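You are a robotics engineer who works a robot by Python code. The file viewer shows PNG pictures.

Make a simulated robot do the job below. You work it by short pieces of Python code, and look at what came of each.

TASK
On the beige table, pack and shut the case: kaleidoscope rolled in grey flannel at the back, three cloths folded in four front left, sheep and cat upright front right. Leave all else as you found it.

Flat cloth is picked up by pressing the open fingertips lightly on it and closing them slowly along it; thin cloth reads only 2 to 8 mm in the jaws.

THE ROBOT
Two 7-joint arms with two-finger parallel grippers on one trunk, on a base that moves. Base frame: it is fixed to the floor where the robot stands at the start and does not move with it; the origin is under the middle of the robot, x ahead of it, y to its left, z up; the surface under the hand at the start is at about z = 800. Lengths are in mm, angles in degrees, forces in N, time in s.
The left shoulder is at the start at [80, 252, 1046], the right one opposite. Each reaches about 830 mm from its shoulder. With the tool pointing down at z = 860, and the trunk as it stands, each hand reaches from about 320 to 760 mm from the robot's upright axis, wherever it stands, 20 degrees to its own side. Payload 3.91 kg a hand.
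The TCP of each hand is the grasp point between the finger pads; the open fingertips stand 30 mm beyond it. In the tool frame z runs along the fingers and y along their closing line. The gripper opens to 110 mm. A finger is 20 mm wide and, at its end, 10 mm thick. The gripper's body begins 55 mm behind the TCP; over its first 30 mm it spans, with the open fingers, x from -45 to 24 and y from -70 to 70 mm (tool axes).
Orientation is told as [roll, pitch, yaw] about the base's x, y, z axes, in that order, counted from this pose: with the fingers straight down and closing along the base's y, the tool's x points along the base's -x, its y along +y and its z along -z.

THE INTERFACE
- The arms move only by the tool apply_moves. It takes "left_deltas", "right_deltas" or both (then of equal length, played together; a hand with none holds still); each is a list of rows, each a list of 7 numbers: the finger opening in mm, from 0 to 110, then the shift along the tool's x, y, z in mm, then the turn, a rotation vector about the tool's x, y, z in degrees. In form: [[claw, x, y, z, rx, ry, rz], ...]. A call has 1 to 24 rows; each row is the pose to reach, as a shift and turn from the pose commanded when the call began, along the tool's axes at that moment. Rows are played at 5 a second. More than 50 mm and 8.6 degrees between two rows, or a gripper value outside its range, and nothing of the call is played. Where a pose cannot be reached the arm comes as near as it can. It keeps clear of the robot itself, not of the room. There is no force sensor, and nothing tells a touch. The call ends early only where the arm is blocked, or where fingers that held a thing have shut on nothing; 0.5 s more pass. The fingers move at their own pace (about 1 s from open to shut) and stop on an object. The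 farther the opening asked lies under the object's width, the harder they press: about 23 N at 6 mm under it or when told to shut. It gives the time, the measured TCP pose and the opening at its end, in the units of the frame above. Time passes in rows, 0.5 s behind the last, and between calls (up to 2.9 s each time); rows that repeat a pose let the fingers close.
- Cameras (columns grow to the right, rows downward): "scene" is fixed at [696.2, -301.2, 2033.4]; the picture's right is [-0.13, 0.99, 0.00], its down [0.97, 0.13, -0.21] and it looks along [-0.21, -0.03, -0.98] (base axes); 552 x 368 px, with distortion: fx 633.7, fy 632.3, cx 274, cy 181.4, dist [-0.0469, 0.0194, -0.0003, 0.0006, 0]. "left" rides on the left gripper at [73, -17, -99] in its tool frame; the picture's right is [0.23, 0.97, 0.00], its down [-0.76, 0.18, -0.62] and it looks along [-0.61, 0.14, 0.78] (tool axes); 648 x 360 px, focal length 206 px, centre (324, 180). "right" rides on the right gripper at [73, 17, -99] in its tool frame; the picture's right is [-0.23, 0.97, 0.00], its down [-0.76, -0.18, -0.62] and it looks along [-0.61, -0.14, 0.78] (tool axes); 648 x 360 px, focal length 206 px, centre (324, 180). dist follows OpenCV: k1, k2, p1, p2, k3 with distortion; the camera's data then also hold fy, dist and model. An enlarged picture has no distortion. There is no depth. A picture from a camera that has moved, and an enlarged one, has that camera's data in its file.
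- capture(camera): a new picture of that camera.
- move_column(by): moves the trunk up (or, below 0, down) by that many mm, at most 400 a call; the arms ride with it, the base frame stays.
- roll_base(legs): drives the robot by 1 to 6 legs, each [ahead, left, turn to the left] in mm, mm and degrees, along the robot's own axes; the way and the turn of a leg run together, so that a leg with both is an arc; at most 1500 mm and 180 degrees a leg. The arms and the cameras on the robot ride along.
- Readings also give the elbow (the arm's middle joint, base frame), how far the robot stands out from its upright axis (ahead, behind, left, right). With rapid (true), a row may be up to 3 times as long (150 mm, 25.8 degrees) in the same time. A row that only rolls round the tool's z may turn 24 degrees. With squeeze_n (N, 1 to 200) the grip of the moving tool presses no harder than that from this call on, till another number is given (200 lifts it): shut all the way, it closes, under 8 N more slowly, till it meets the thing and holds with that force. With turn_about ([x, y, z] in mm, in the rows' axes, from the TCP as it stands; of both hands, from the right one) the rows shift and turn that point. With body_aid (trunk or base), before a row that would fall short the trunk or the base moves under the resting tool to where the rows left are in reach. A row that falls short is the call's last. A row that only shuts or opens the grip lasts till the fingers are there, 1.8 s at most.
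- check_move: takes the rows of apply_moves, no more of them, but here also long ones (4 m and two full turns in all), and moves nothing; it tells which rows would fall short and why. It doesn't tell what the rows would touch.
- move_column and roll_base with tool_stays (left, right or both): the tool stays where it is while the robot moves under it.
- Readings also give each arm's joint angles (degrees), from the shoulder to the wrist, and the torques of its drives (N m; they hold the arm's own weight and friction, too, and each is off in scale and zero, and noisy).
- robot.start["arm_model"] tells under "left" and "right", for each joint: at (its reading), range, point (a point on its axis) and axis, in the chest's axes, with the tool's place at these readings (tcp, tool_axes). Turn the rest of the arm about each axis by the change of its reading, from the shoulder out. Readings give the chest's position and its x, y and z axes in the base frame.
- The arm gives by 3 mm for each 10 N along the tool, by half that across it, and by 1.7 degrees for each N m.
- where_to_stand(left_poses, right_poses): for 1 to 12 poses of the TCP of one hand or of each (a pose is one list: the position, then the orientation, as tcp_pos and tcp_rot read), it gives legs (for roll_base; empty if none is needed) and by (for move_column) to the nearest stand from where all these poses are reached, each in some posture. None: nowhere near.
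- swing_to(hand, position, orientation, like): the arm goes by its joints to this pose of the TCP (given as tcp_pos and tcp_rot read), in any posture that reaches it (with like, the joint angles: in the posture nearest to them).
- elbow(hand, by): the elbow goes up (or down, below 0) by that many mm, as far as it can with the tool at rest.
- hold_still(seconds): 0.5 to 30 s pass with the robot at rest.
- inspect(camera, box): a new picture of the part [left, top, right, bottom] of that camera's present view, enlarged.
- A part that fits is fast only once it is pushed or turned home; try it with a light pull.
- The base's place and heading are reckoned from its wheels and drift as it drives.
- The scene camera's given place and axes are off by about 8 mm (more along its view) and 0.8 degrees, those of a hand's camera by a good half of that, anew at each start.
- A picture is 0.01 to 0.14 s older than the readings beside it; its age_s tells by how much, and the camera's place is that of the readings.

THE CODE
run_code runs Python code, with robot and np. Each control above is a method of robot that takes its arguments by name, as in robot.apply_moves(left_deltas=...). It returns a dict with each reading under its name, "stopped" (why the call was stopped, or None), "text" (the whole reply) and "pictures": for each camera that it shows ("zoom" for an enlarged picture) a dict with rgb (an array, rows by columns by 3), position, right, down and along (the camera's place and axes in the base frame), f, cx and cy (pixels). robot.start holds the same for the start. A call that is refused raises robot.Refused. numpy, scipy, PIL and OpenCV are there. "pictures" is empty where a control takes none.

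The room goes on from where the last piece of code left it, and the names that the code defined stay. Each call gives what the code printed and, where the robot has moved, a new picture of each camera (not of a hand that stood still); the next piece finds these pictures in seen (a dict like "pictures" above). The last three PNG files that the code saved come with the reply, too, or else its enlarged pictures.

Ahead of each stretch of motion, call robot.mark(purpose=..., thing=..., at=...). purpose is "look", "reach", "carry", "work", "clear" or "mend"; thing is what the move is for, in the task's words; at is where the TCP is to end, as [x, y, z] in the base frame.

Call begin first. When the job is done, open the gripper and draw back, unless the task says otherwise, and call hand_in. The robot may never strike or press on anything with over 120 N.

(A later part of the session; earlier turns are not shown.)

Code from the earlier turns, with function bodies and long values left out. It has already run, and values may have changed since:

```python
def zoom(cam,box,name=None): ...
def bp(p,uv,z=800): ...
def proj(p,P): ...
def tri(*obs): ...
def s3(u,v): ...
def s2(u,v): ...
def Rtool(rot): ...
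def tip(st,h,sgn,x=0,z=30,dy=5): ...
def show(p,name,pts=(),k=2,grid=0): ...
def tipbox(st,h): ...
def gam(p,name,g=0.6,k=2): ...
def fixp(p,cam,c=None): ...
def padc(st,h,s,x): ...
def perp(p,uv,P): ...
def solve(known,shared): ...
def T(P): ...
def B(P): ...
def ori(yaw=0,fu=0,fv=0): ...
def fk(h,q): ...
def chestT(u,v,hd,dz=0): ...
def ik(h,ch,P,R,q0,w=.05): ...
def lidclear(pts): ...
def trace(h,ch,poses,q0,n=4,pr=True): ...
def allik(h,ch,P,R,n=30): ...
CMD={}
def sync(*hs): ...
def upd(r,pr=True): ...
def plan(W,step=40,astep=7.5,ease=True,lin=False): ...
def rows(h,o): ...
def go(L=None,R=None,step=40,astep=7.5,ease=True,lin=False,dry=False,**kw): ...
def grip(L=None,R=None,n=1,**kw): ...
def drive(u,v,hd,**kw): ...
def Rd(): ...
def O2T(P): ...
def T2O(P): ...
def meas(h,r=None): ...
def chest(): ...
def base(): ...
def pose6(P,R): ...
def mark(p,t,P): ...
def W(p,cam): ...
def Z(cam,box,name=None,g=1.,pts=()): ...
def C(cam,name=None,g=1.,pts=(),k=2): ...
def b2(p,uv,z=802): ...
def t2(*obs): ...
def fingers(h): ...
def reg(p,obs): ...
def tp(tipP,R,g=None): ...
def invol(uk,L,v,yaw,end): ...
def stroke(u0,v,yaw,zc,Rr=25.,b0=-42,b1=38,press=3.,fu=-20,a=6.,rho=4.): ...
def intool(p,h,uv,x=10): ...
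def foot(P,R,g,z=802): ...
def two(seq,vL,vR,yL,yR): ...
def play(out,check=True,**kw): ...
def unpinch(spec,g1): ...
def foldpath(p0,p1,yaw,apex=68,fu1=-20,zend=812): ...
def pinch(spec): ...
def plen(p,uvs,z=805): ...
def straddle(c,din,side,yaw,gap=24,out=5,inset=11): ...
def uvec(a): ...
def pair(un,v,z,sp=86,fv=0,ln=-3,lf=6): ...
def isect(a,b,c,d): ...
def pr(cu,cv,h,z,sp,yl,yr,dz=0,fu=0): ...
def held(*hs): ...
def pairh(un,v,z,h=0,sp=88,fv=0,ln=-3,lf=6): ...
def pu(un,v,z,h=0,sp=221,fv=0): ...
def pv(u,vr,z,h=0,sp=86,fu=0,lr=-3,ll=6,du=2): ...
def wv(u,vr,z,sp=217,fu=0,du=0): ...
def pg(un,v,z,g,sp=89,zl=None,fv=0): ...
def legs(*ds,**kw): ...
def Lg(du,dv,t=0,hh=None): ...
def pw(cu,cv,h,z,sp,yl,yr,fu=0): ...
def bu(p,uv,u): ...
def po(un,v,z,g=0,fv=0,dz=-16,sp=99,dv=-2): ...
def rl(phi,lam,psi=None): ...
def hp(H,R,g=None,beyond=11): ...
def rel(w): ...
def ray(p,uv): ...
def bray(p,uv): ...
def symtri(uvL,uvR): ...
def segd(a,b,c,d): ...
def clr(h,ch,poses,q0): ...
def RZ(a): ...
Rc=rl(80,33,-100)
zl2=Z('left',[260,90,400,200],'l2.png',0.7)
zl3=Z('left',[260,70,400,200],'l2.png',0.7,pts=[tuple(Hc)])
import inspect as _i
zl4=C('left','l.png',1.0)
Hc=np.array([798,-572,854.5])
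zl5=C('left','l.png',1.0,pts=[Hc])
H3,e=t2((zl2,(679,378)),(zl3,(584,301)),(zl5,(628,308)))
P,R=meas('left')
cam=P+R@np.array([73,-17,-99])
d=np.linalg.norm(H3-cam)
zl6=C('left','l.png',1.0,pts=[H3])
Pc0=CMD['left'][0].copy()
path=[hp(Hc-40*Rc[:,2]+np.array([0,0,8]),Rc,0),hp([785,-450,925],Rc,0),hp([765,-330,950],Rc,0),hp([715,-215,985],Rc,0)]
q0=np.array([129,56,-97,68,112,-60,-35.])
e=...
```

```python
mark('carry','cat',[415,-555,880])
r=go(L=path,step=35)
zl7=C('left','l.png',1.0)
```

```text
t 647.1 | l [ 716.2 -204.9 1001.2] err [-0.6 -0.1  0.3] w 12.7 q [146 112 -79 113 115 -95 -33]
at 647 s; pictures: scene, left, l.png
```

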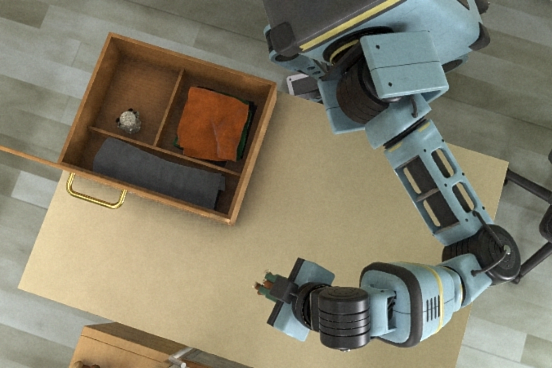

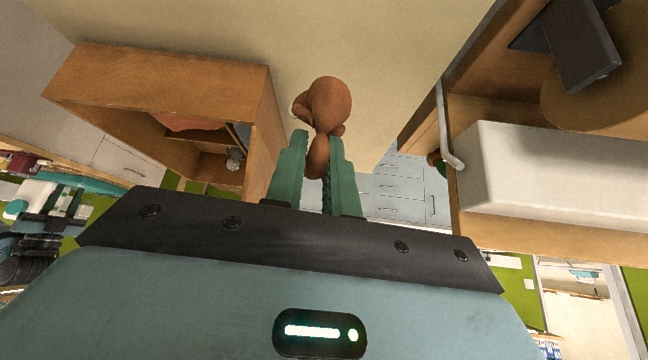

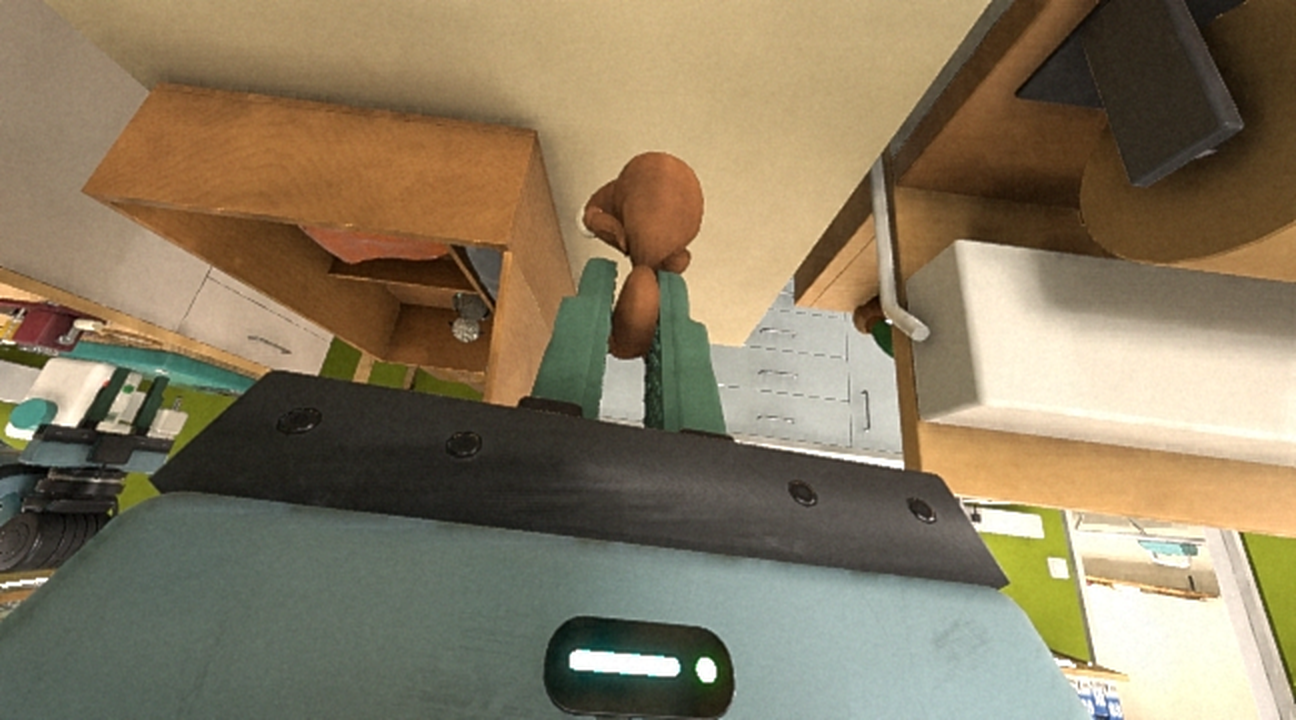

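```python
zr=C('right','r.png',1.0)
zs1=Z('scene',[0,120,150,220],'s1.png')
zs2=Z('scene',[140,165,260,245],'s2.png')
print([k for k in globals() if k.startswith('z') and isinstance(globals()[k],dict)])
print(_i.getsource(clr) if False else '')
```

```text
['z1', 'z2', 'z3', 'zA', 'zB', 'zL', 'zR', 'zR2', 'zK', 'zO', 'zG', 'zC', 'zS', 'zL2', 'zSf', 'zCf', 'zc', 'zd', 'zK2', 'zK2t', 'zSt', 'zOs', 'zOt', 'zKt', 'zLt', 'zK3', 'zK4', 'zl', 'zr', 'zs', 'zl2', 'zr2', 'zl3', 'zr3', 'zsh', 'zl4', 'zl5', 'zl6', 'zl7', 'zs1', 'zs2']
at 647 s; pictures: r.png, s1.png, s2.png
```

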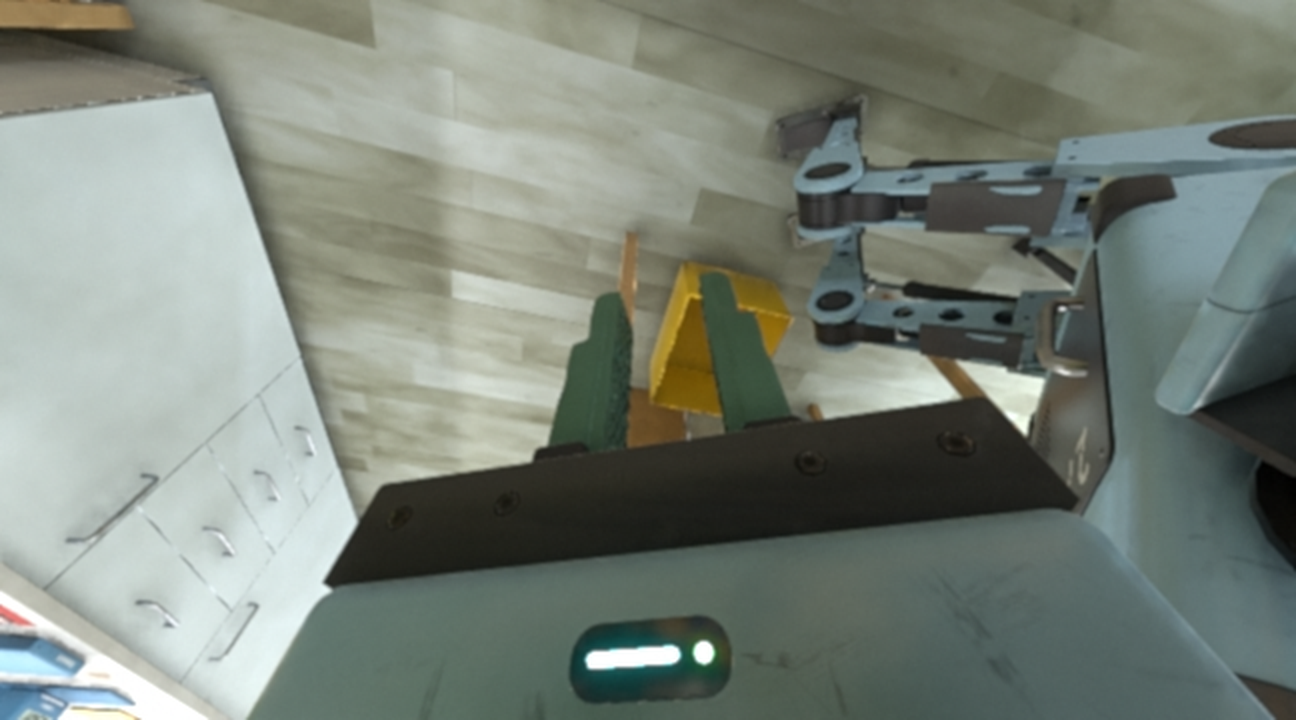

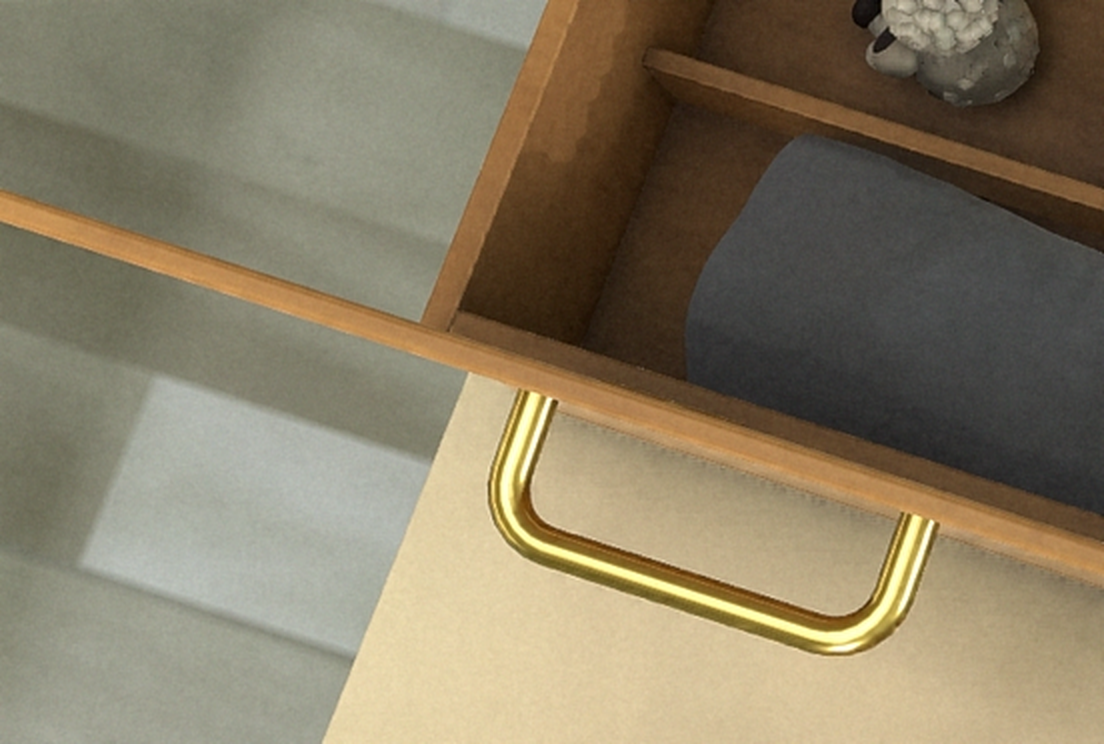

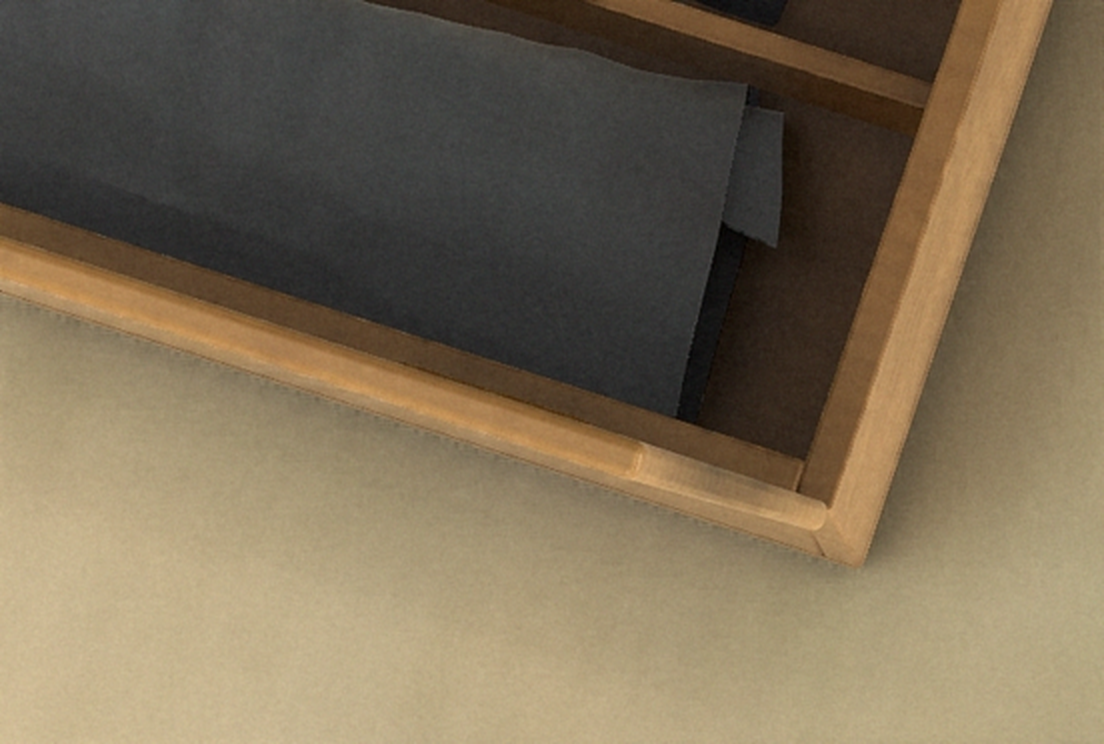

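```python
for z in (1100,1120,1140,1160,1175):
    a=b2(zs1,(538,395),z);b=b2(zs1,(920,517),z);c=b2(zs1,(680,593),z)
    print(z,a,b,c,(a+b)/2, 'lid top-left corner',b2(zs2,(640,460),z))
print(b2(zs2,(862,566),900),b2(zs2,(820,515),903), b2(zs1,(422,322),900))
print(O2T(zs1['position']) if 'position' in zs1 else zs1.keys())
```

```text
1100 [ 652.1 -526.  1100. ] [ 651.5 -441.2 1100. ] [ 681.8 -482.7 1100. ] [ 651.8 -483.6 1100. ] lid top-left corner [ 647.3 -307.4 1100. ]
1120 [ 654.  -518.4 1120. ] [ 653.4 -435.4 1120. ] [ 683.1 -476.  1120. ] [ 653.7 -476.9 1120. ] lid top-left corner [ 649.3 -304.5 1120. ]
1140 [ 655.9 -510.9 1140. ] [ 655.4 -429.7 1140. ] [ 684.4 -469.4 1140. ] [ 655.7 -470.3 1140. ] lid top-left corner [ 651.3 -301.7 1140. ]
1160 [ 657.9 -503.3 1160. ] [ 657.3 -423.9 1160. ] [ 685.7 -462.7 1160. ] [ 657.6 -463.6 1160. ] lid top-left corner [ 653.4 -298.8 1160. ]
1175 [ 659.3 -497.6 1175. ] [ 658.8 -419.6 1175. ] [ 686.7 -457.8 1175. ] [ 659.  -458.6 1175. ] lid top-left corner [ 654.9 -296.6 1175. ]
[ 633.2 -287.9  900. ] [ 626.5 -298.7  903. ] [ 624.3 -636.6  900. ]
[ 761.3  -34.6 2035.5]
at 647 s; pictures: none, as the robot has not moved
```

```python
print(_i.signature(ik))
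Hg=np.array([628.,905.])
def barpos(ang,B0=np.array([685.,-464,1155]),a0=96,Hg=Hg):
    d=np.radians(a0-ang); x,z=B0[0]-Hg[0],B0[2]-Hg[1]
    return np.array([Hg[0]+x*np.cos(d)-z*np.sin(d),B0[1],Hg[1]+x*np.sin(d)+z*np.cos(d)])
def RV(a): # rotation about +v
    a=np.radians(a); return np.array([[np.cos(a),0,np.sin(a)],[0,1,0],[-np.sin(a),0,np.cos(a)]])
print([barpos(a) for a in (96,60,30,0)])
qn=np.array([146,112,-79,113,115,-95,-33.])
for st in [(15,-345,-26),(40,-400,-35)]:
  ch=chestT(*st,0)
  print('stand',st)
  pl=[hp([547,-18,985],RZ(32)@Rc,0),hp([480,-290,988],RZ(15)@Rc,0),hp([415,-450,975],RZ(8)@Rc,0),hp([405,-560,866],RZ(8)@Rc,0)]
  res=trace('left',ch,[(p[0],p[1]) for p in pl],qn)
print(type(res))
```

```text
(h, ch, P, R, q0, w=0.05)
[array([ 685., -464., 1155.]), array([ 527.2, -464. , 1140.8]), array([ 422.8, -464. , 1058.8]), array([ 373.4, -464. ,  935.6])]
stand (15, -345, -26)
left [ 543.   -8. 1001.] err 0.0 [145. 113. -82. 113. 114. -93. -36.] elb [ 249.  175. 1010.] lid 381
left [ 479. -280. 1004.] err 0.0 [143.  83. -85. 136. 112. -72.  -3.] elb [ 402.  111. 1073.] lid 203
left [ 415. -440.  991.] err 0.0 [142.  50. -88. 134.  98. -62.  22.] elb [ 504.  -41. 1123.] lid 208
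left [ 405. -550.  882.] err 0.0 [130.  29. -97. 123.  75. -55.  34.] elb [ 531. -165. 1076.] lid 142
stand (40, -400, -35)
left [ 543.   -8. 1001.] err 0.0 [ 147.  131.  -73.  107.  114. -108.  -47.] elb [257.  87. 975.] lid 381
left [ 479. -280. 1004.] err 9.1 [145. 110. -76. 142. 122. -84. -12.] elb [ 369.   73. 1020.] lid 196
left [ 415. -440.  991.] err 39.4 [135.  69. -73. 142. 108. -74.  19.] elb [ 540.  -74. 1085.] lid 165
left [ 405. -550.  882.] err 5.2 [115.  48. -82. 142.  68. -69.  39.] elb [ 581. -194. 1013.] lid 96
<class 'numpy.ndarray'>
at 647 s; pictures: none, as the robot has not moved
```

```python
def Rlid(beta,lam): return RV(-beta)@rl(90,lam,-90)
print(Rlid(20,0)[:,2], Rlid(0,20)[:,2], Rlid(0,0))
qp=np.array([130,29,-97,123,75,-55,34.])
for dz in (0,100,200):
  for lam in (0,25):
    ch=chestT(15,-345,-26,dz)
    print('dz',dz,'lam',lam)
    pl=[hp([405,-520,960],RZ(8)@Rc,0),hp([480,-464,1150],Rlid(15,lam),0),hp([600,-464,1215],Rlid(10,lam),0),hp([685,-464,1205],Rlid(0,lam),0)]+[hp(barpos(a),Rlid(b,lam),0,13) for a,b in ((96,0),(60,0),(30,0),(0,0))]
    res=trace('left',ch,[(p[0],p[1]) for p in pl],qp)
```

```text
[ 0.3  0.  -0.9] [-0.  -0.3 -0.9] [[-0.  1.  0.]
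 [ 1.  0.  0.]
 [ 0.  0. -1.]]
dz 0 lam 0
left [ 405. -510.  976.] err 0.0 [139.  36. -89. 127.  91. -61.  29.] elb [ 522. -119. 1124.] lid 171
left [ 475. -464. 1168.] err 0.0 [ 163.   22.  -87.   91.  113. -108.    7.] elb [ 460. -174. 1253.] lid 232
left [ 597. -464. 1234.] err 0.1 [ 166.   12.  -99.   48.  112. -113.  -27.] elb [ 439. -228. 1266.] lid 209
left [ 685. -464. 1224.] err 37.1 [ 162.   -2. -145.   14.  151. -113.  -53.] elb [ 434. -298. 1234.] lid 163
left [ 685. -464. 1172.] err 13.4 [ 157.   -3. -145.   11.  150. -113.  -54.] elb [ 445. -311. 1207.] lid 124
left [ 527. -464. 1158.] err 0.0 [ 168.   20. -106.   75.  130. -102.  -11.] elb [ 448. -177. 1267.] lid 178
left [ 423. -464. 1076.] err 0.0 [ 168.   24. -104.  104.  131.  -87.   10.] elb [ 452. -157. 1263.] lid 231
left [ 373. -464.  953.] err 0.0 [ 162.   20. -110.  121.  120.  -69.   24.] elb [ 470. -187. 1238.] lid 213
dz 0 lam 25
left [ 405. -510.  976.] err 0.0 [139.  36. -89. 127.  91. -61.  29.] elb [ 522. -119. 1124.] lid 171
left [ 476. -456. 1167.] err 0.0 [159.  37. -80. 107. 108. -88.   9.] elb [ 481.  -95. 1215.] lid 228
left [ 597. -456. 1232.] err 0.0 [158.  29. -81.  70. 110. -97. -17.] elb [ 482. -139. 1223.] lid 192
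left [ 685. -456. 1222.] err 0.1 [ 155.   13.  -83.   24.  110. -106.  -42.] elb [ 470. -236. 1223.] lid 150
left [ 685. -457. 1170.] err 0.0 [149.  23. -82.  46. 111. -99. -32.] elb [ 499. -184. 1189.] lid 110
left [ 527. -457. 1156.] err 0.0 [151.  37. -79.  92. 116. -90.  -0.] elb [ 499. -105. 1185.] lid 169
left [ 423. -457. 1074.] err 0.0 [149.  40. -81. 120. 112. -78.  20.] elb [ 502.  -88. 1170.] lid 200
left [ 373. -457.  951.] err 0.0 [140.  39. -90. 136.  92. -67.  37.] elb [ 520. -105. 1126.] lid 191
dz 100 lam 0
left [ 405. -510.  976.] err 0.0 [129.  36. -98. 129.  73. -54.  34.] elb [ 531. -125. 1172.] lid 166
left [ 475. -464. 1168.] err 0.0 [156.  26. -92. 105. 107. -98.  15.] elb [ 486. -164. 1316.] lid 242
left [ 597. -464. 1234.] err 0.0 [ 155.   22.  -93.   72.  106. -106.  -13.] elb [ 485. -185. 1315.] lid 209
left [ 685. -464. 1224.] err 0.1 [ 150.    7.  -96.   27.  104. -112.  -42.] elb [ 473. -276. 1291.] lid 182
left [ 685. -464. 1172.] err 0.0 [ 146.   15.  -95.   44.  105. -106.  -34.] elb [ 498. -237. 1270.] lid 131
left [ 527. -464. 1158.] err 0.0 [ 149.   27.  -92.   90.  114. -100.    1.] elb [ 504. -163. 1282.] lid 178
left [ 423. -464. 1076.] err 0.0 [146.  27. -93. 114. 111. -88.  22.] elb [ 511. -168. 1264.] lid 190
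left [ 373. -464.  953.] err 0.0 [ 136.   22. -103.  123.   95.  -77.   35.] elb [ 523. -202. 1209.] lid 164
dz 100 lam 25
left [ 405. -510.  976.] err 0.0 [129.  36. -98. 129.  73. -54.  34.] elb [ 531. -125. 1172.] lid 166
left [ 476. -456. 1167.] err 0.0 [152.  41. -87. 120.  99. -78.  15.] elb [ 497.  -79. 1277.] lid 239
left [ 597. -456. 1232.] err 0.0 [151.  38. -85.  88. 107. -85. -11.] elb [ 501. -101. 1278.] lid 195
left [ 685. -456. 1222.] err 0.0 [146.  29. -85.  58. 112. -92. -29.] elb [ 511. -156. 1266.] lid 168
left [ 685. -457. 1170.] err 0.0 [141.  33. -86.  66. 110. -87. -27.] elb [ 519. -138. 1240.] lid 117
left [ 527. -457. 1156.] err 0.0 [144.  42. -85. 105. 110. -79.   2.] elb [ 510.  -80. 1245.] lid 169
left [ 423. -457. 1074.] err 0.0 [141.  42. -89. 129.  98. -69.  24.] elb [ 515.  -83. 1228.] lid 201
left [ 373. -457.  951.] err 0.0 [ 128.   38. -100.  138.   71.  -63.   41.] elb [ 530. -114. 1165.] lid 183
dz 200 lam 0
left [ 405. -510.  976.] err 0.0 [ 117.   34. -106.  125.   56.  -49.   36.] elb [ 530. -132. 1209.] lid 167
left [ 475. -464. 1168.] err 0.0 [148.  27. -98. 114.  97. -90.  21.] elb [ 509. -167. 1370.] lid 254
left [ 597. -464. 1234.] err 0.0 [148.  27. -96.  86. 101. -96.  -6.] elb [ 508. -164. 1372.] lid 209
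left [ 685. -464. 1224.] err 0.0 [ 142.   19.  -96.   52.  104. -101.  -30.] elb [ 510. -218. 1348.] lid 182
left [ 685. -464. 1172.] err 0.0 [138.  21. -97.  58. 103. -96. -27.] elb [ 519. -207. 1325.] lid 131
left [ 527. -464. 1158.] err 0.0 [141.  30. -96.  98. 106. -91.   4.] elb [ 521. -156. 1336.] lid 178
left [ 423. -464. 1076.] err 0.0 [ 136.   27. -100.  118.   98.  -81.   25.] elb [ 526. -176. 1308.] lid 195
left [ 373. -464.  953.] err 0.0 [ 124.   20. -110.  120.   80.  -73.   37.] elb [ 527. -214. 1238.] lid 162
dz 200 lam 25
left [ 405. -510.  976.] err 0.0 [ 117.   34. -106.  125.   56.  -49.   36.] elb [ 530. -132. 1209.] lid 167
left [ 476. -456. 1167.] err 0.0 [144.  43. -95. 128.  84. -70.  22.] elb [ 511.  -78. 1337.] lid 244
left [ 597. -456. 1232.] err 0.0 [144.  43. -91. 100. 100. -74.  -7.] elb [ 511.  -79. 1338.] lid 195
left [ 685. -456. 1222.] err 0.0 [138.  35. -89.  71. 110. -81. -27.] elb [ 523. -124. 1321.] lid 168
left [ 685. -457. 1170.] err 0.0 [134.  37. -90.  75. 108. -75. -26.] elb [ 527. -115. 1297.] lid 117
left [ 527. -457. 1156.] err 0.0 [137.  45. -92. 113. 100. -68.   4.] elb [ 517.  -69. 1305.] lid 169
left [ 423. -457. 1074.] err 0.0 [131.  42. -98. 132.  80. -62.  29.] elb [ 525.  -87. 1276.] lid 203
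left [ 373. -457.  951.] err 0.0 [ 114.   37. -107.  133.   52.  -60.   42.] elb [ 527. -118. 1192.] lid 187
at 647 s; pictures: none, as the robot has not moved
```

```python
mark('carry','cat',[405,-550,882])
r=drive(15,-345,-26)
print(base(),CMD['left'][0],CMD['right'][0])
zl8=C('left','l.png',1.0)
```

```text
t 649.2 stopped None
  left [ 543.8  -16.4 1000.7] err [0. 0. 0.] w 12.7 q [146. 111. -79. 112. 115. -95. -33.] elb [260. 171. 996.]
  right [ 186.5 -784.2  985.1] err [0. 0. 0.] w 27.0 q [ 134.   74.  -68.  134.  115. -110.  -18.] elb [ -50. -941. 1057.]
base [  18.6 -345.1  -26. ]
[  18.6 -345.1  -26. ] [ 543.8  -16.4 1000.7] [ 186.5 -784.2  985.1]
at 649 s; pictures: scene, right, left, l.png
```

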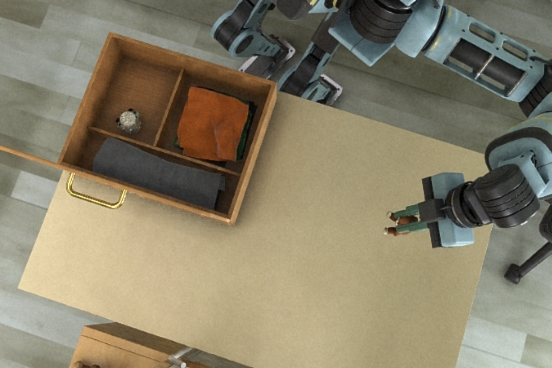

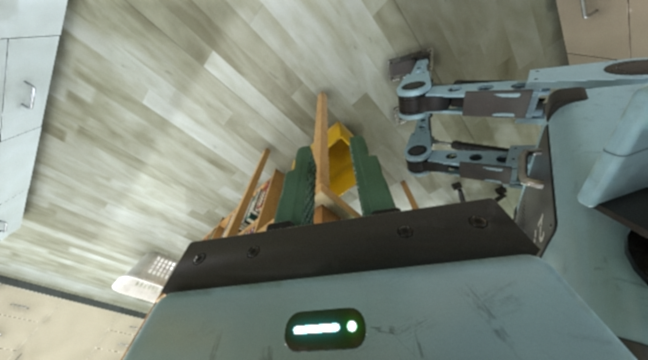

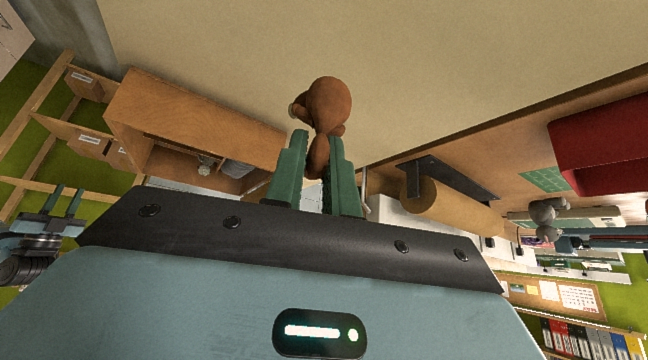

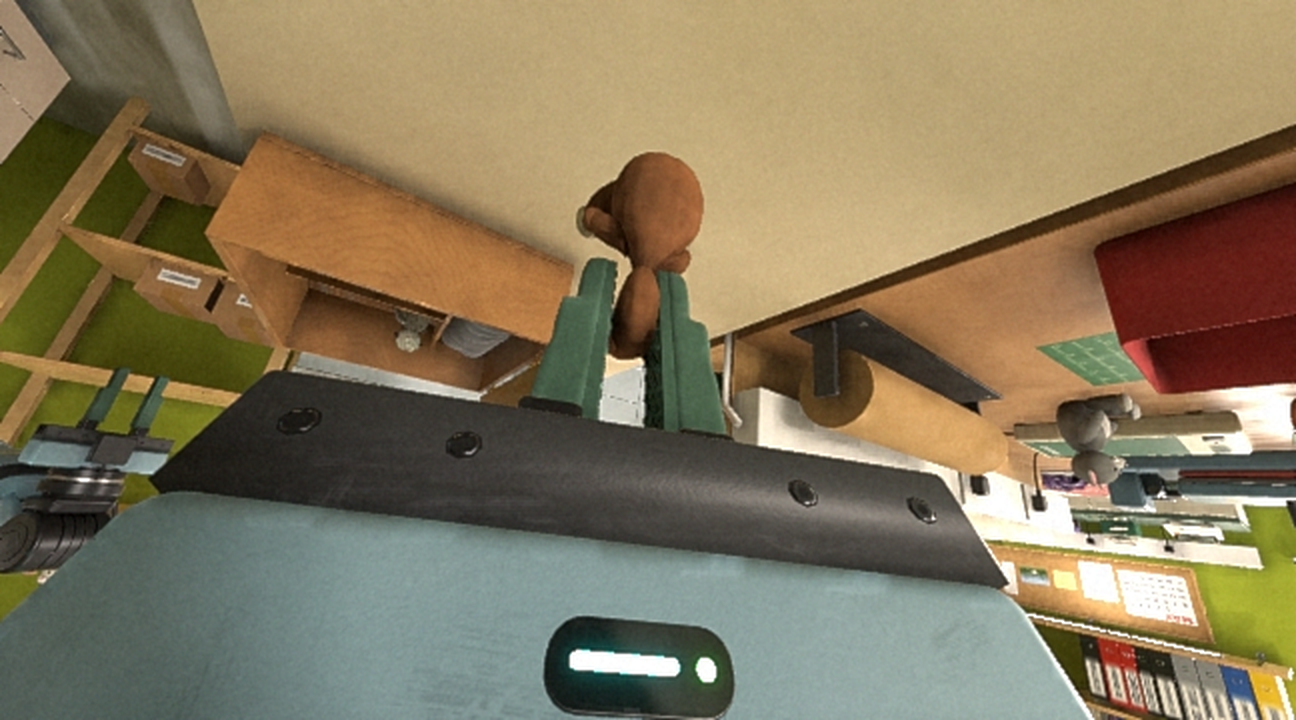

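```python
Rp=RZ(8)@Rc
r=go(L=[hp([480,-290,988],RZ(15)@Rc,0),hp([425,-440,978],RZ(9)@Rc,0),hp([410,-530,940],Rp,0)],step=38)
zl9=C('left','l.png',0.8,pts=[[522,-505,847],[351,-641,900],[351,-641,810],[522,-641,847],[483,-568,866],[405,-565,810]])
```

```text
t 652.8 | l [ 410.7 -520.5  955.9] err [ 0.4 -0.8 -0. ] w 12.7 q [139  35 -89 125  90 -61  28]
at 653 s; pictures: scene, left, l.png
```

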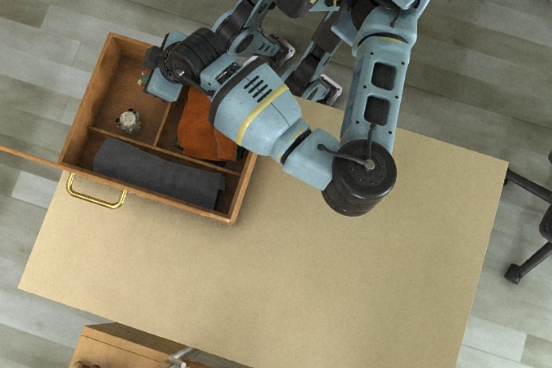

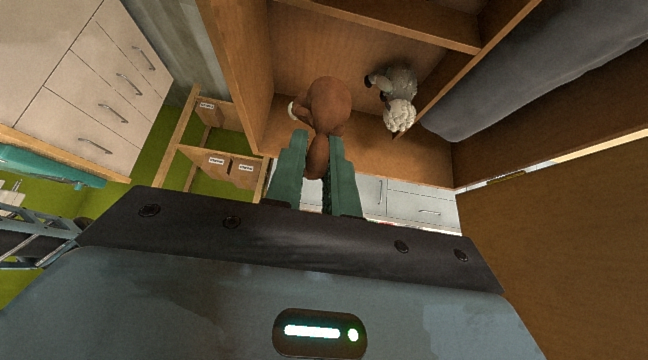

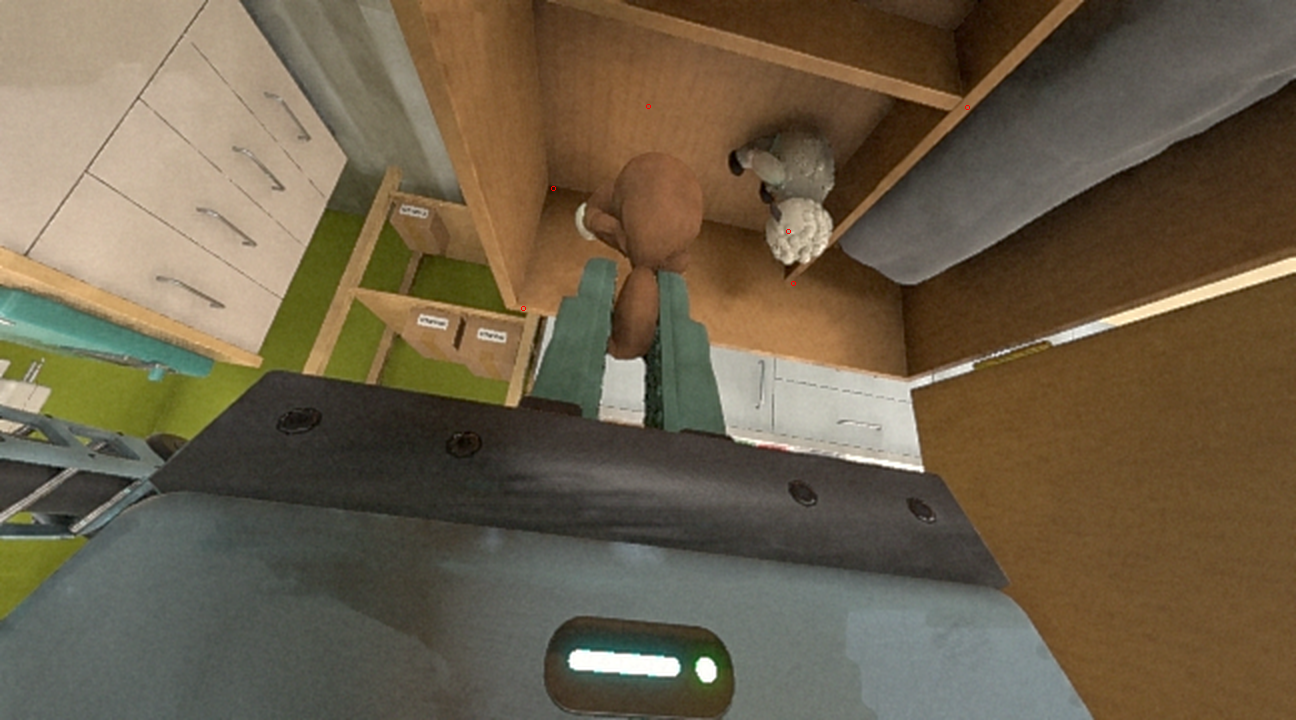

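```python
print('sheep foot',b2(zl9,(730,162),818),'corner',b2(zl9,(548,187),810),b2(zl9,(517,307),900),'junction',b2(zl9,(962,105),847),'back inner corner',b2(zl9,(908,378),900))
Hp=np.array([407,-568,864.5])
r=go(L=[hp([408,-560,900],Rp,0),hp(Hp,Rp,0)],step=20)
zl10=C('left','l.png',0.8)
zl10z=Z('left',[240,30,440,180],'lz.png',0.8)
```

```text
sheep foot [ 454.1 -580.5  818. ] corner [ 347.4 -640.6  810. ] [ 347.5 -640.5  900. ] junction [ 519.4 -504.6  847. ] back inner corner [ 603.8 -643.2  900. ]
t 654.4 | l [ 407.2 -558.3  880.9] err [-0.2 -0.7  0.5] w 12.7 q [132  28 -96 122  77 -56  33]
at 654 s; pictures: scene, left, l.png, lz.png
```

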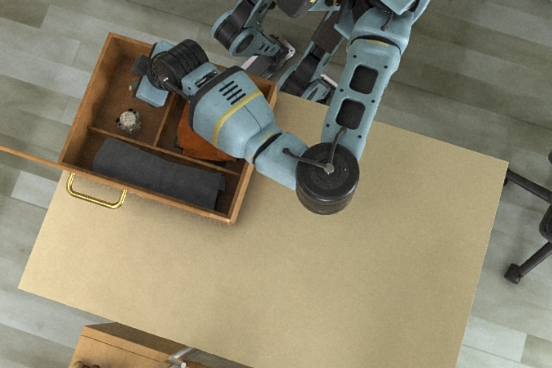

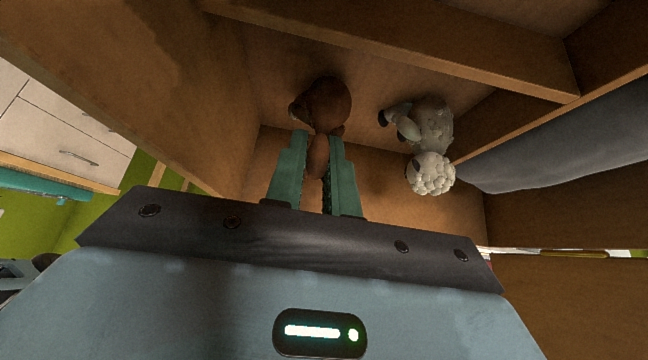

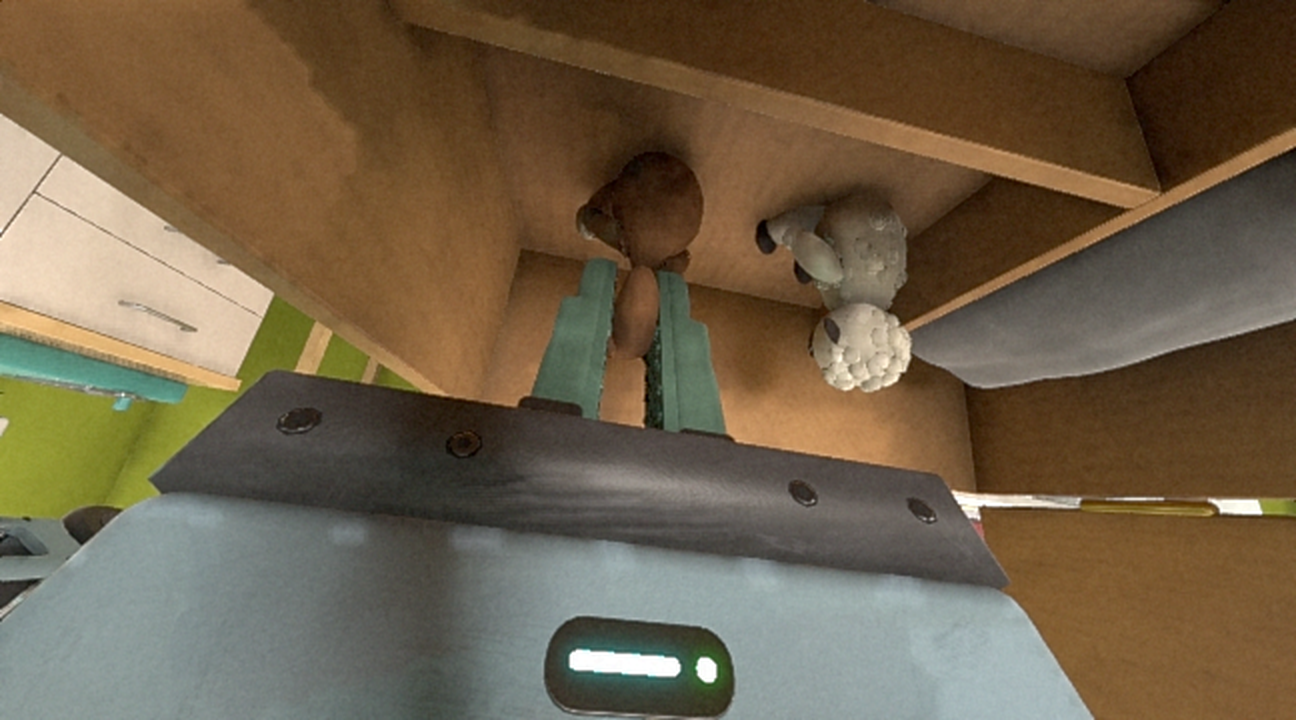

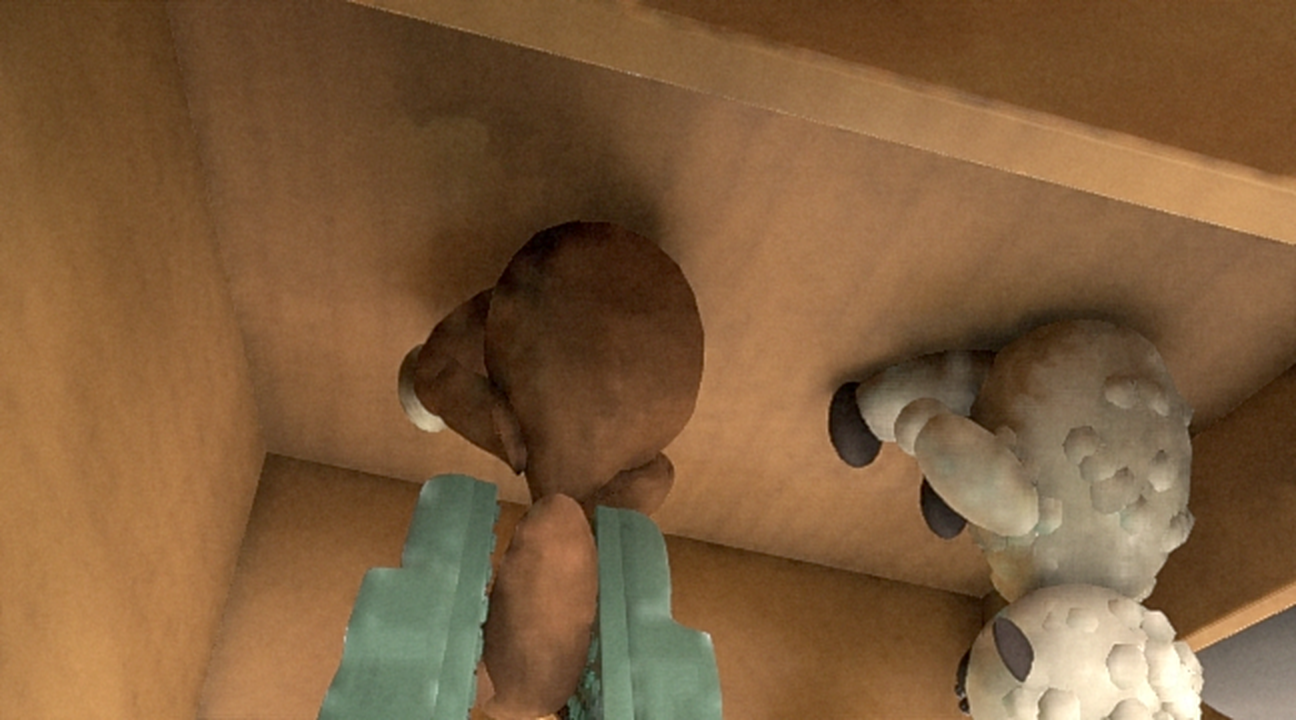

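```python
print(t2((zl9,(548,187)),(zl10,(521,249))))
print('junction',t2((zl9,(957,111)),(zl10,(1130,209))))
print('table corner',t2((zl4,(725,283)),(zl6,(737,325)),(zl7,(746,345))))
from PIL import Image
def crop(p,box,k=4,g=0.7):
    a=p['rgb'][box[1]:box[3],box[0]:box[2]].astype(float)/255
    return np.array(Image.fromarray((a**g*255).astype(np.uint8)).resize(((box[2]-box[0])*k,(box[3]-box[1])*k),Image.BICUBIC))
Image.fromarray(np.hstack([crop(zl6,(270,40,380,150),5,1.0),crop(zl10,(270,40,380,150),5,0.6)])).save('cmp.png')
```

```text
(array([ 344.6, -652.4,  800.5]), [0.2, 0.2])
junction (array([ 523.9, -511.4,  841.3]), [0.5, 0.5])
table corner (array([ 857.9, -701.5,  790.7]), [1.0, 3.4, 2.4])
at 654 s; pictures: cmp.png
```

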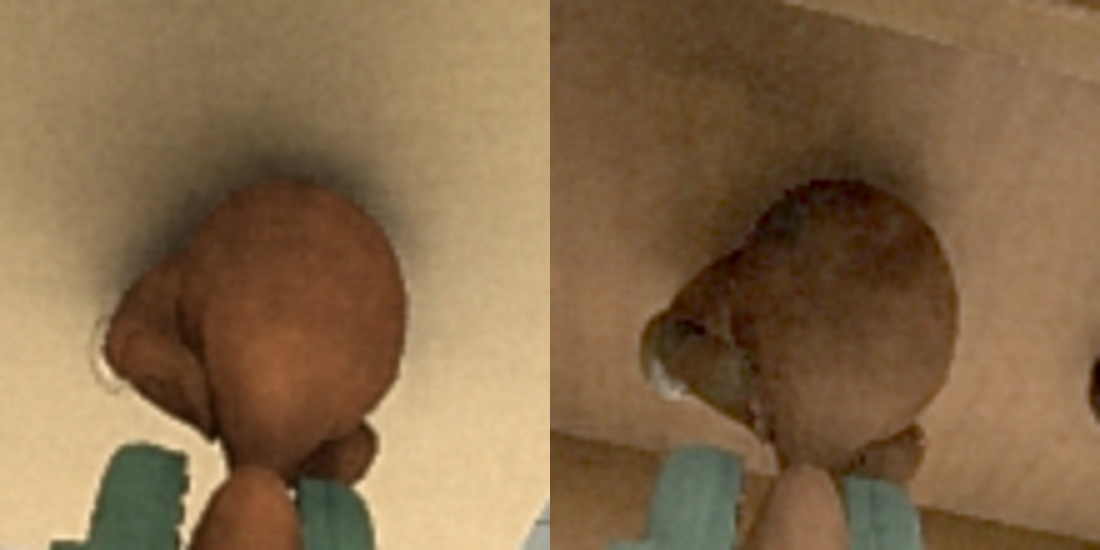

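```python
Hp=np.array([407,-568,860.5])
r=go(L=[hp(Hp,Rp,0)],step=4)
zl11=C('left','l.png',0.8)
Image.fromarray(np.hstack([crop(zl6,(270,40,380,150),4,1.0),crop(zl10,(270,40,380,150),4,0.6),crop(zl11,(270,40,380,150),4,0.6)])).save('cmp.png')
```

```text
t 654.8 | l [ 407.4 -558.3  876.6] err [ 0.  -0.6  0.2] w 12.7 q [131  28 -96 122  76 -56  33]
at 655 s; pictures: scene, left, l.png, cmp.png
```

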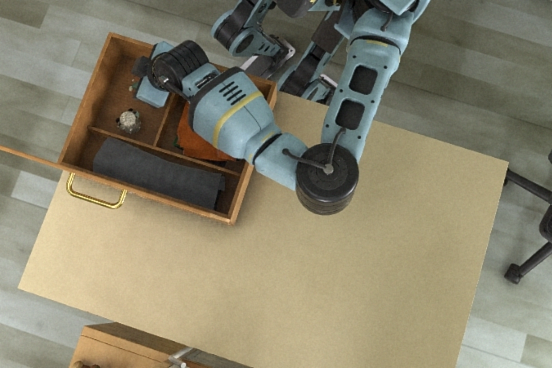

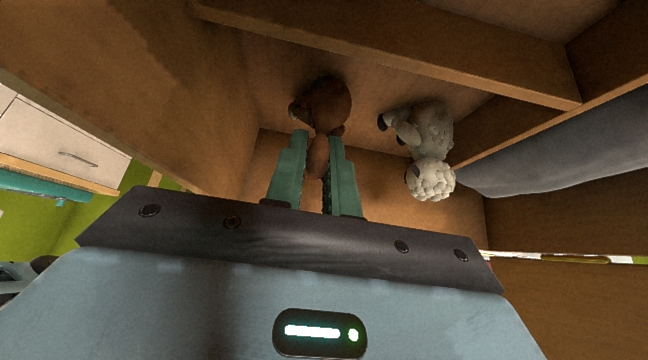

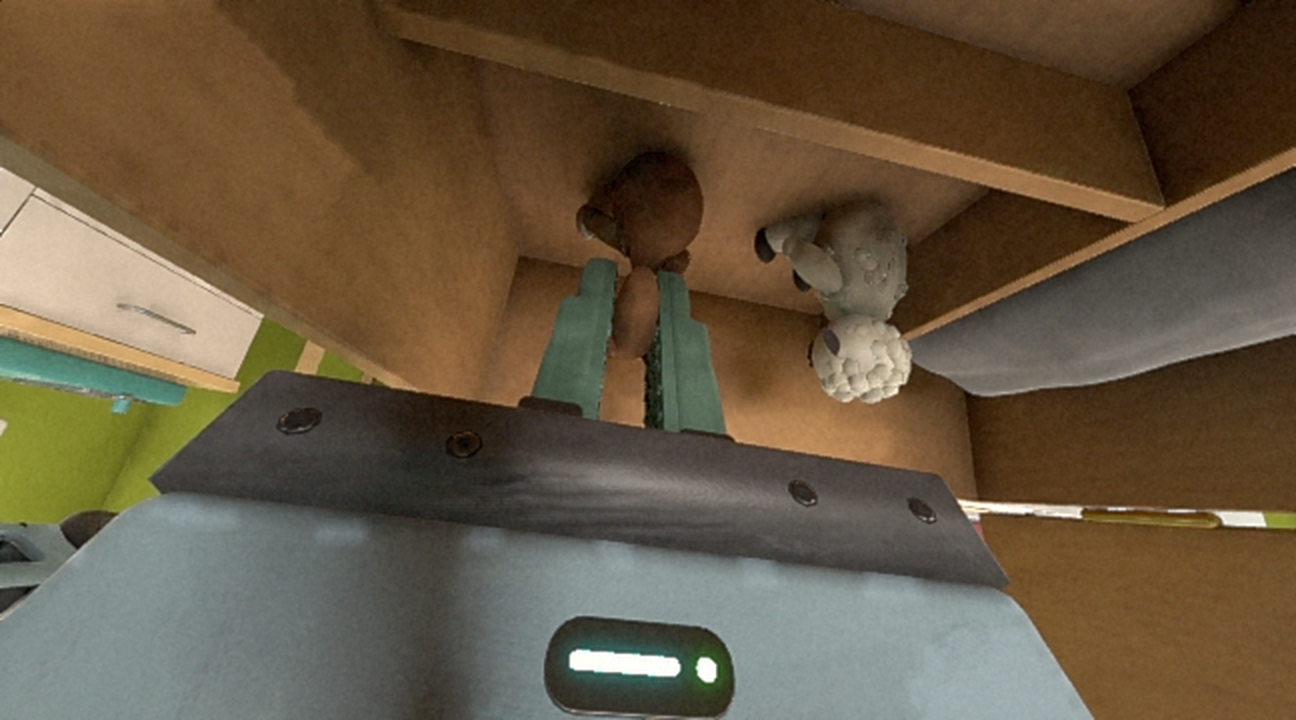

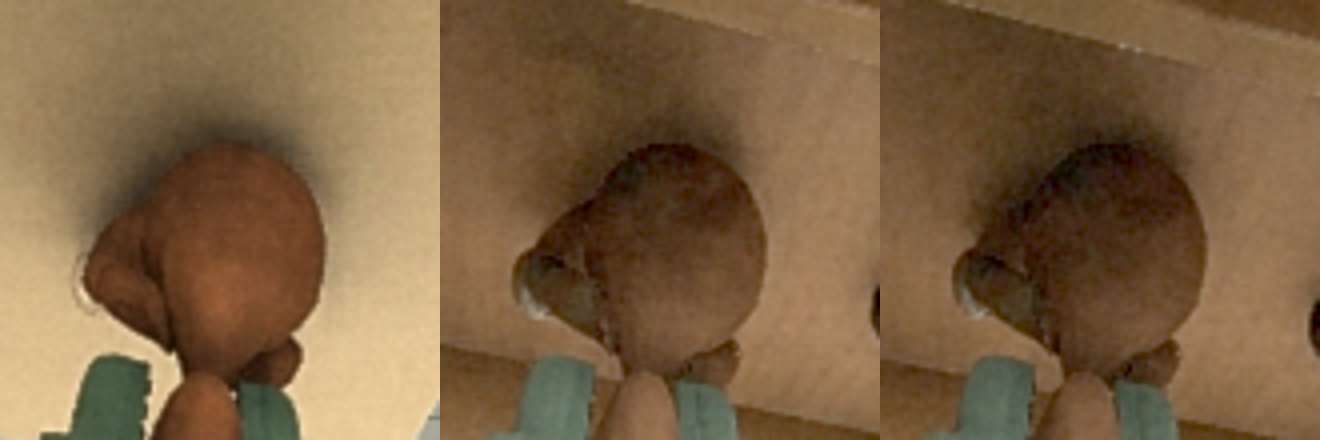

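```python
mark('clear','cat',hp(Hp-60*Rp[:,2],Rp,46)[0])
P0=CMD['left'][0].copy()
r=play({'left':[(P0,Rp,g) for g in (17,21,25,29,33,39,46,46)]})
zl12=C('left','l.png',0.8)
```

```text
t 657.4 | l [ 407.1 -558.4  876.5] err [-0.3 -0.7  0.1] w 46.2 q [131  28 -96 122  76 -56  33]
at 657 s; pictures: scene, left, l.png
```

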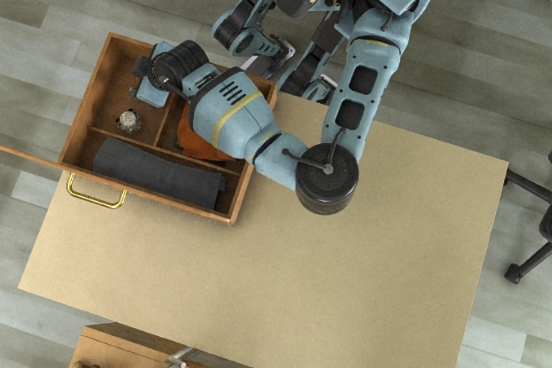

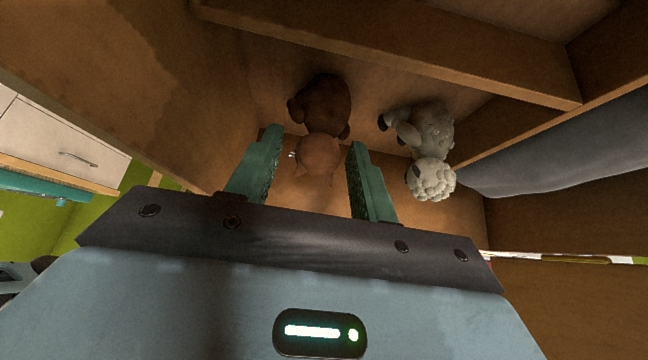

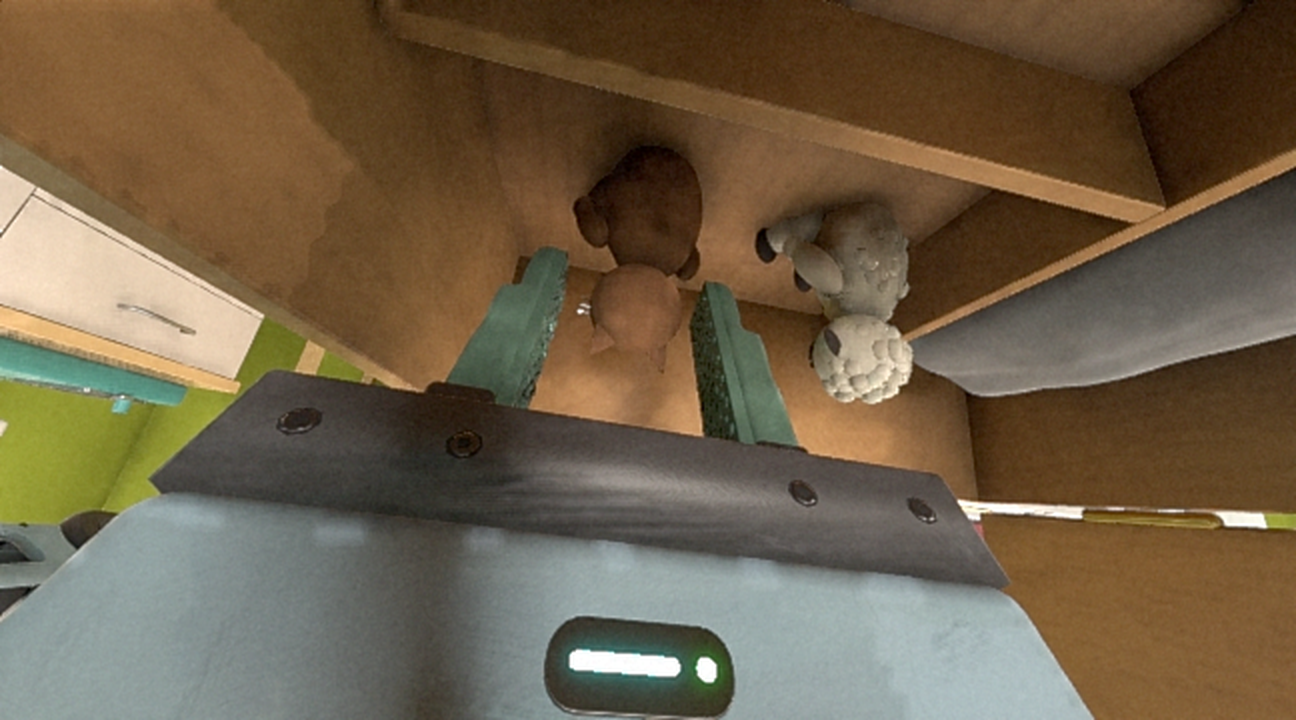

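```python
r=go(L=[hp(Hp-45*Rp[:,2]+np.array([2,0,0]),Rp,48),hp([425,-500,980],Rlid(0,30),48),hp([460,-478,1080],Rlid(0,25),40)],step=35)
zl13=C('left','l.png',0.8)
zs3=Z('scene',[40,20,300,230],'s3.png',0.8)
```

```text
t 659.6 | l [ 460.4 -470.  1098.5] err [0.4 0.  1.3] w 40.2 q [152  38 -81 108 115 -82  12]
at 660 s; pictures: scene, left, l.png, s3.png
```

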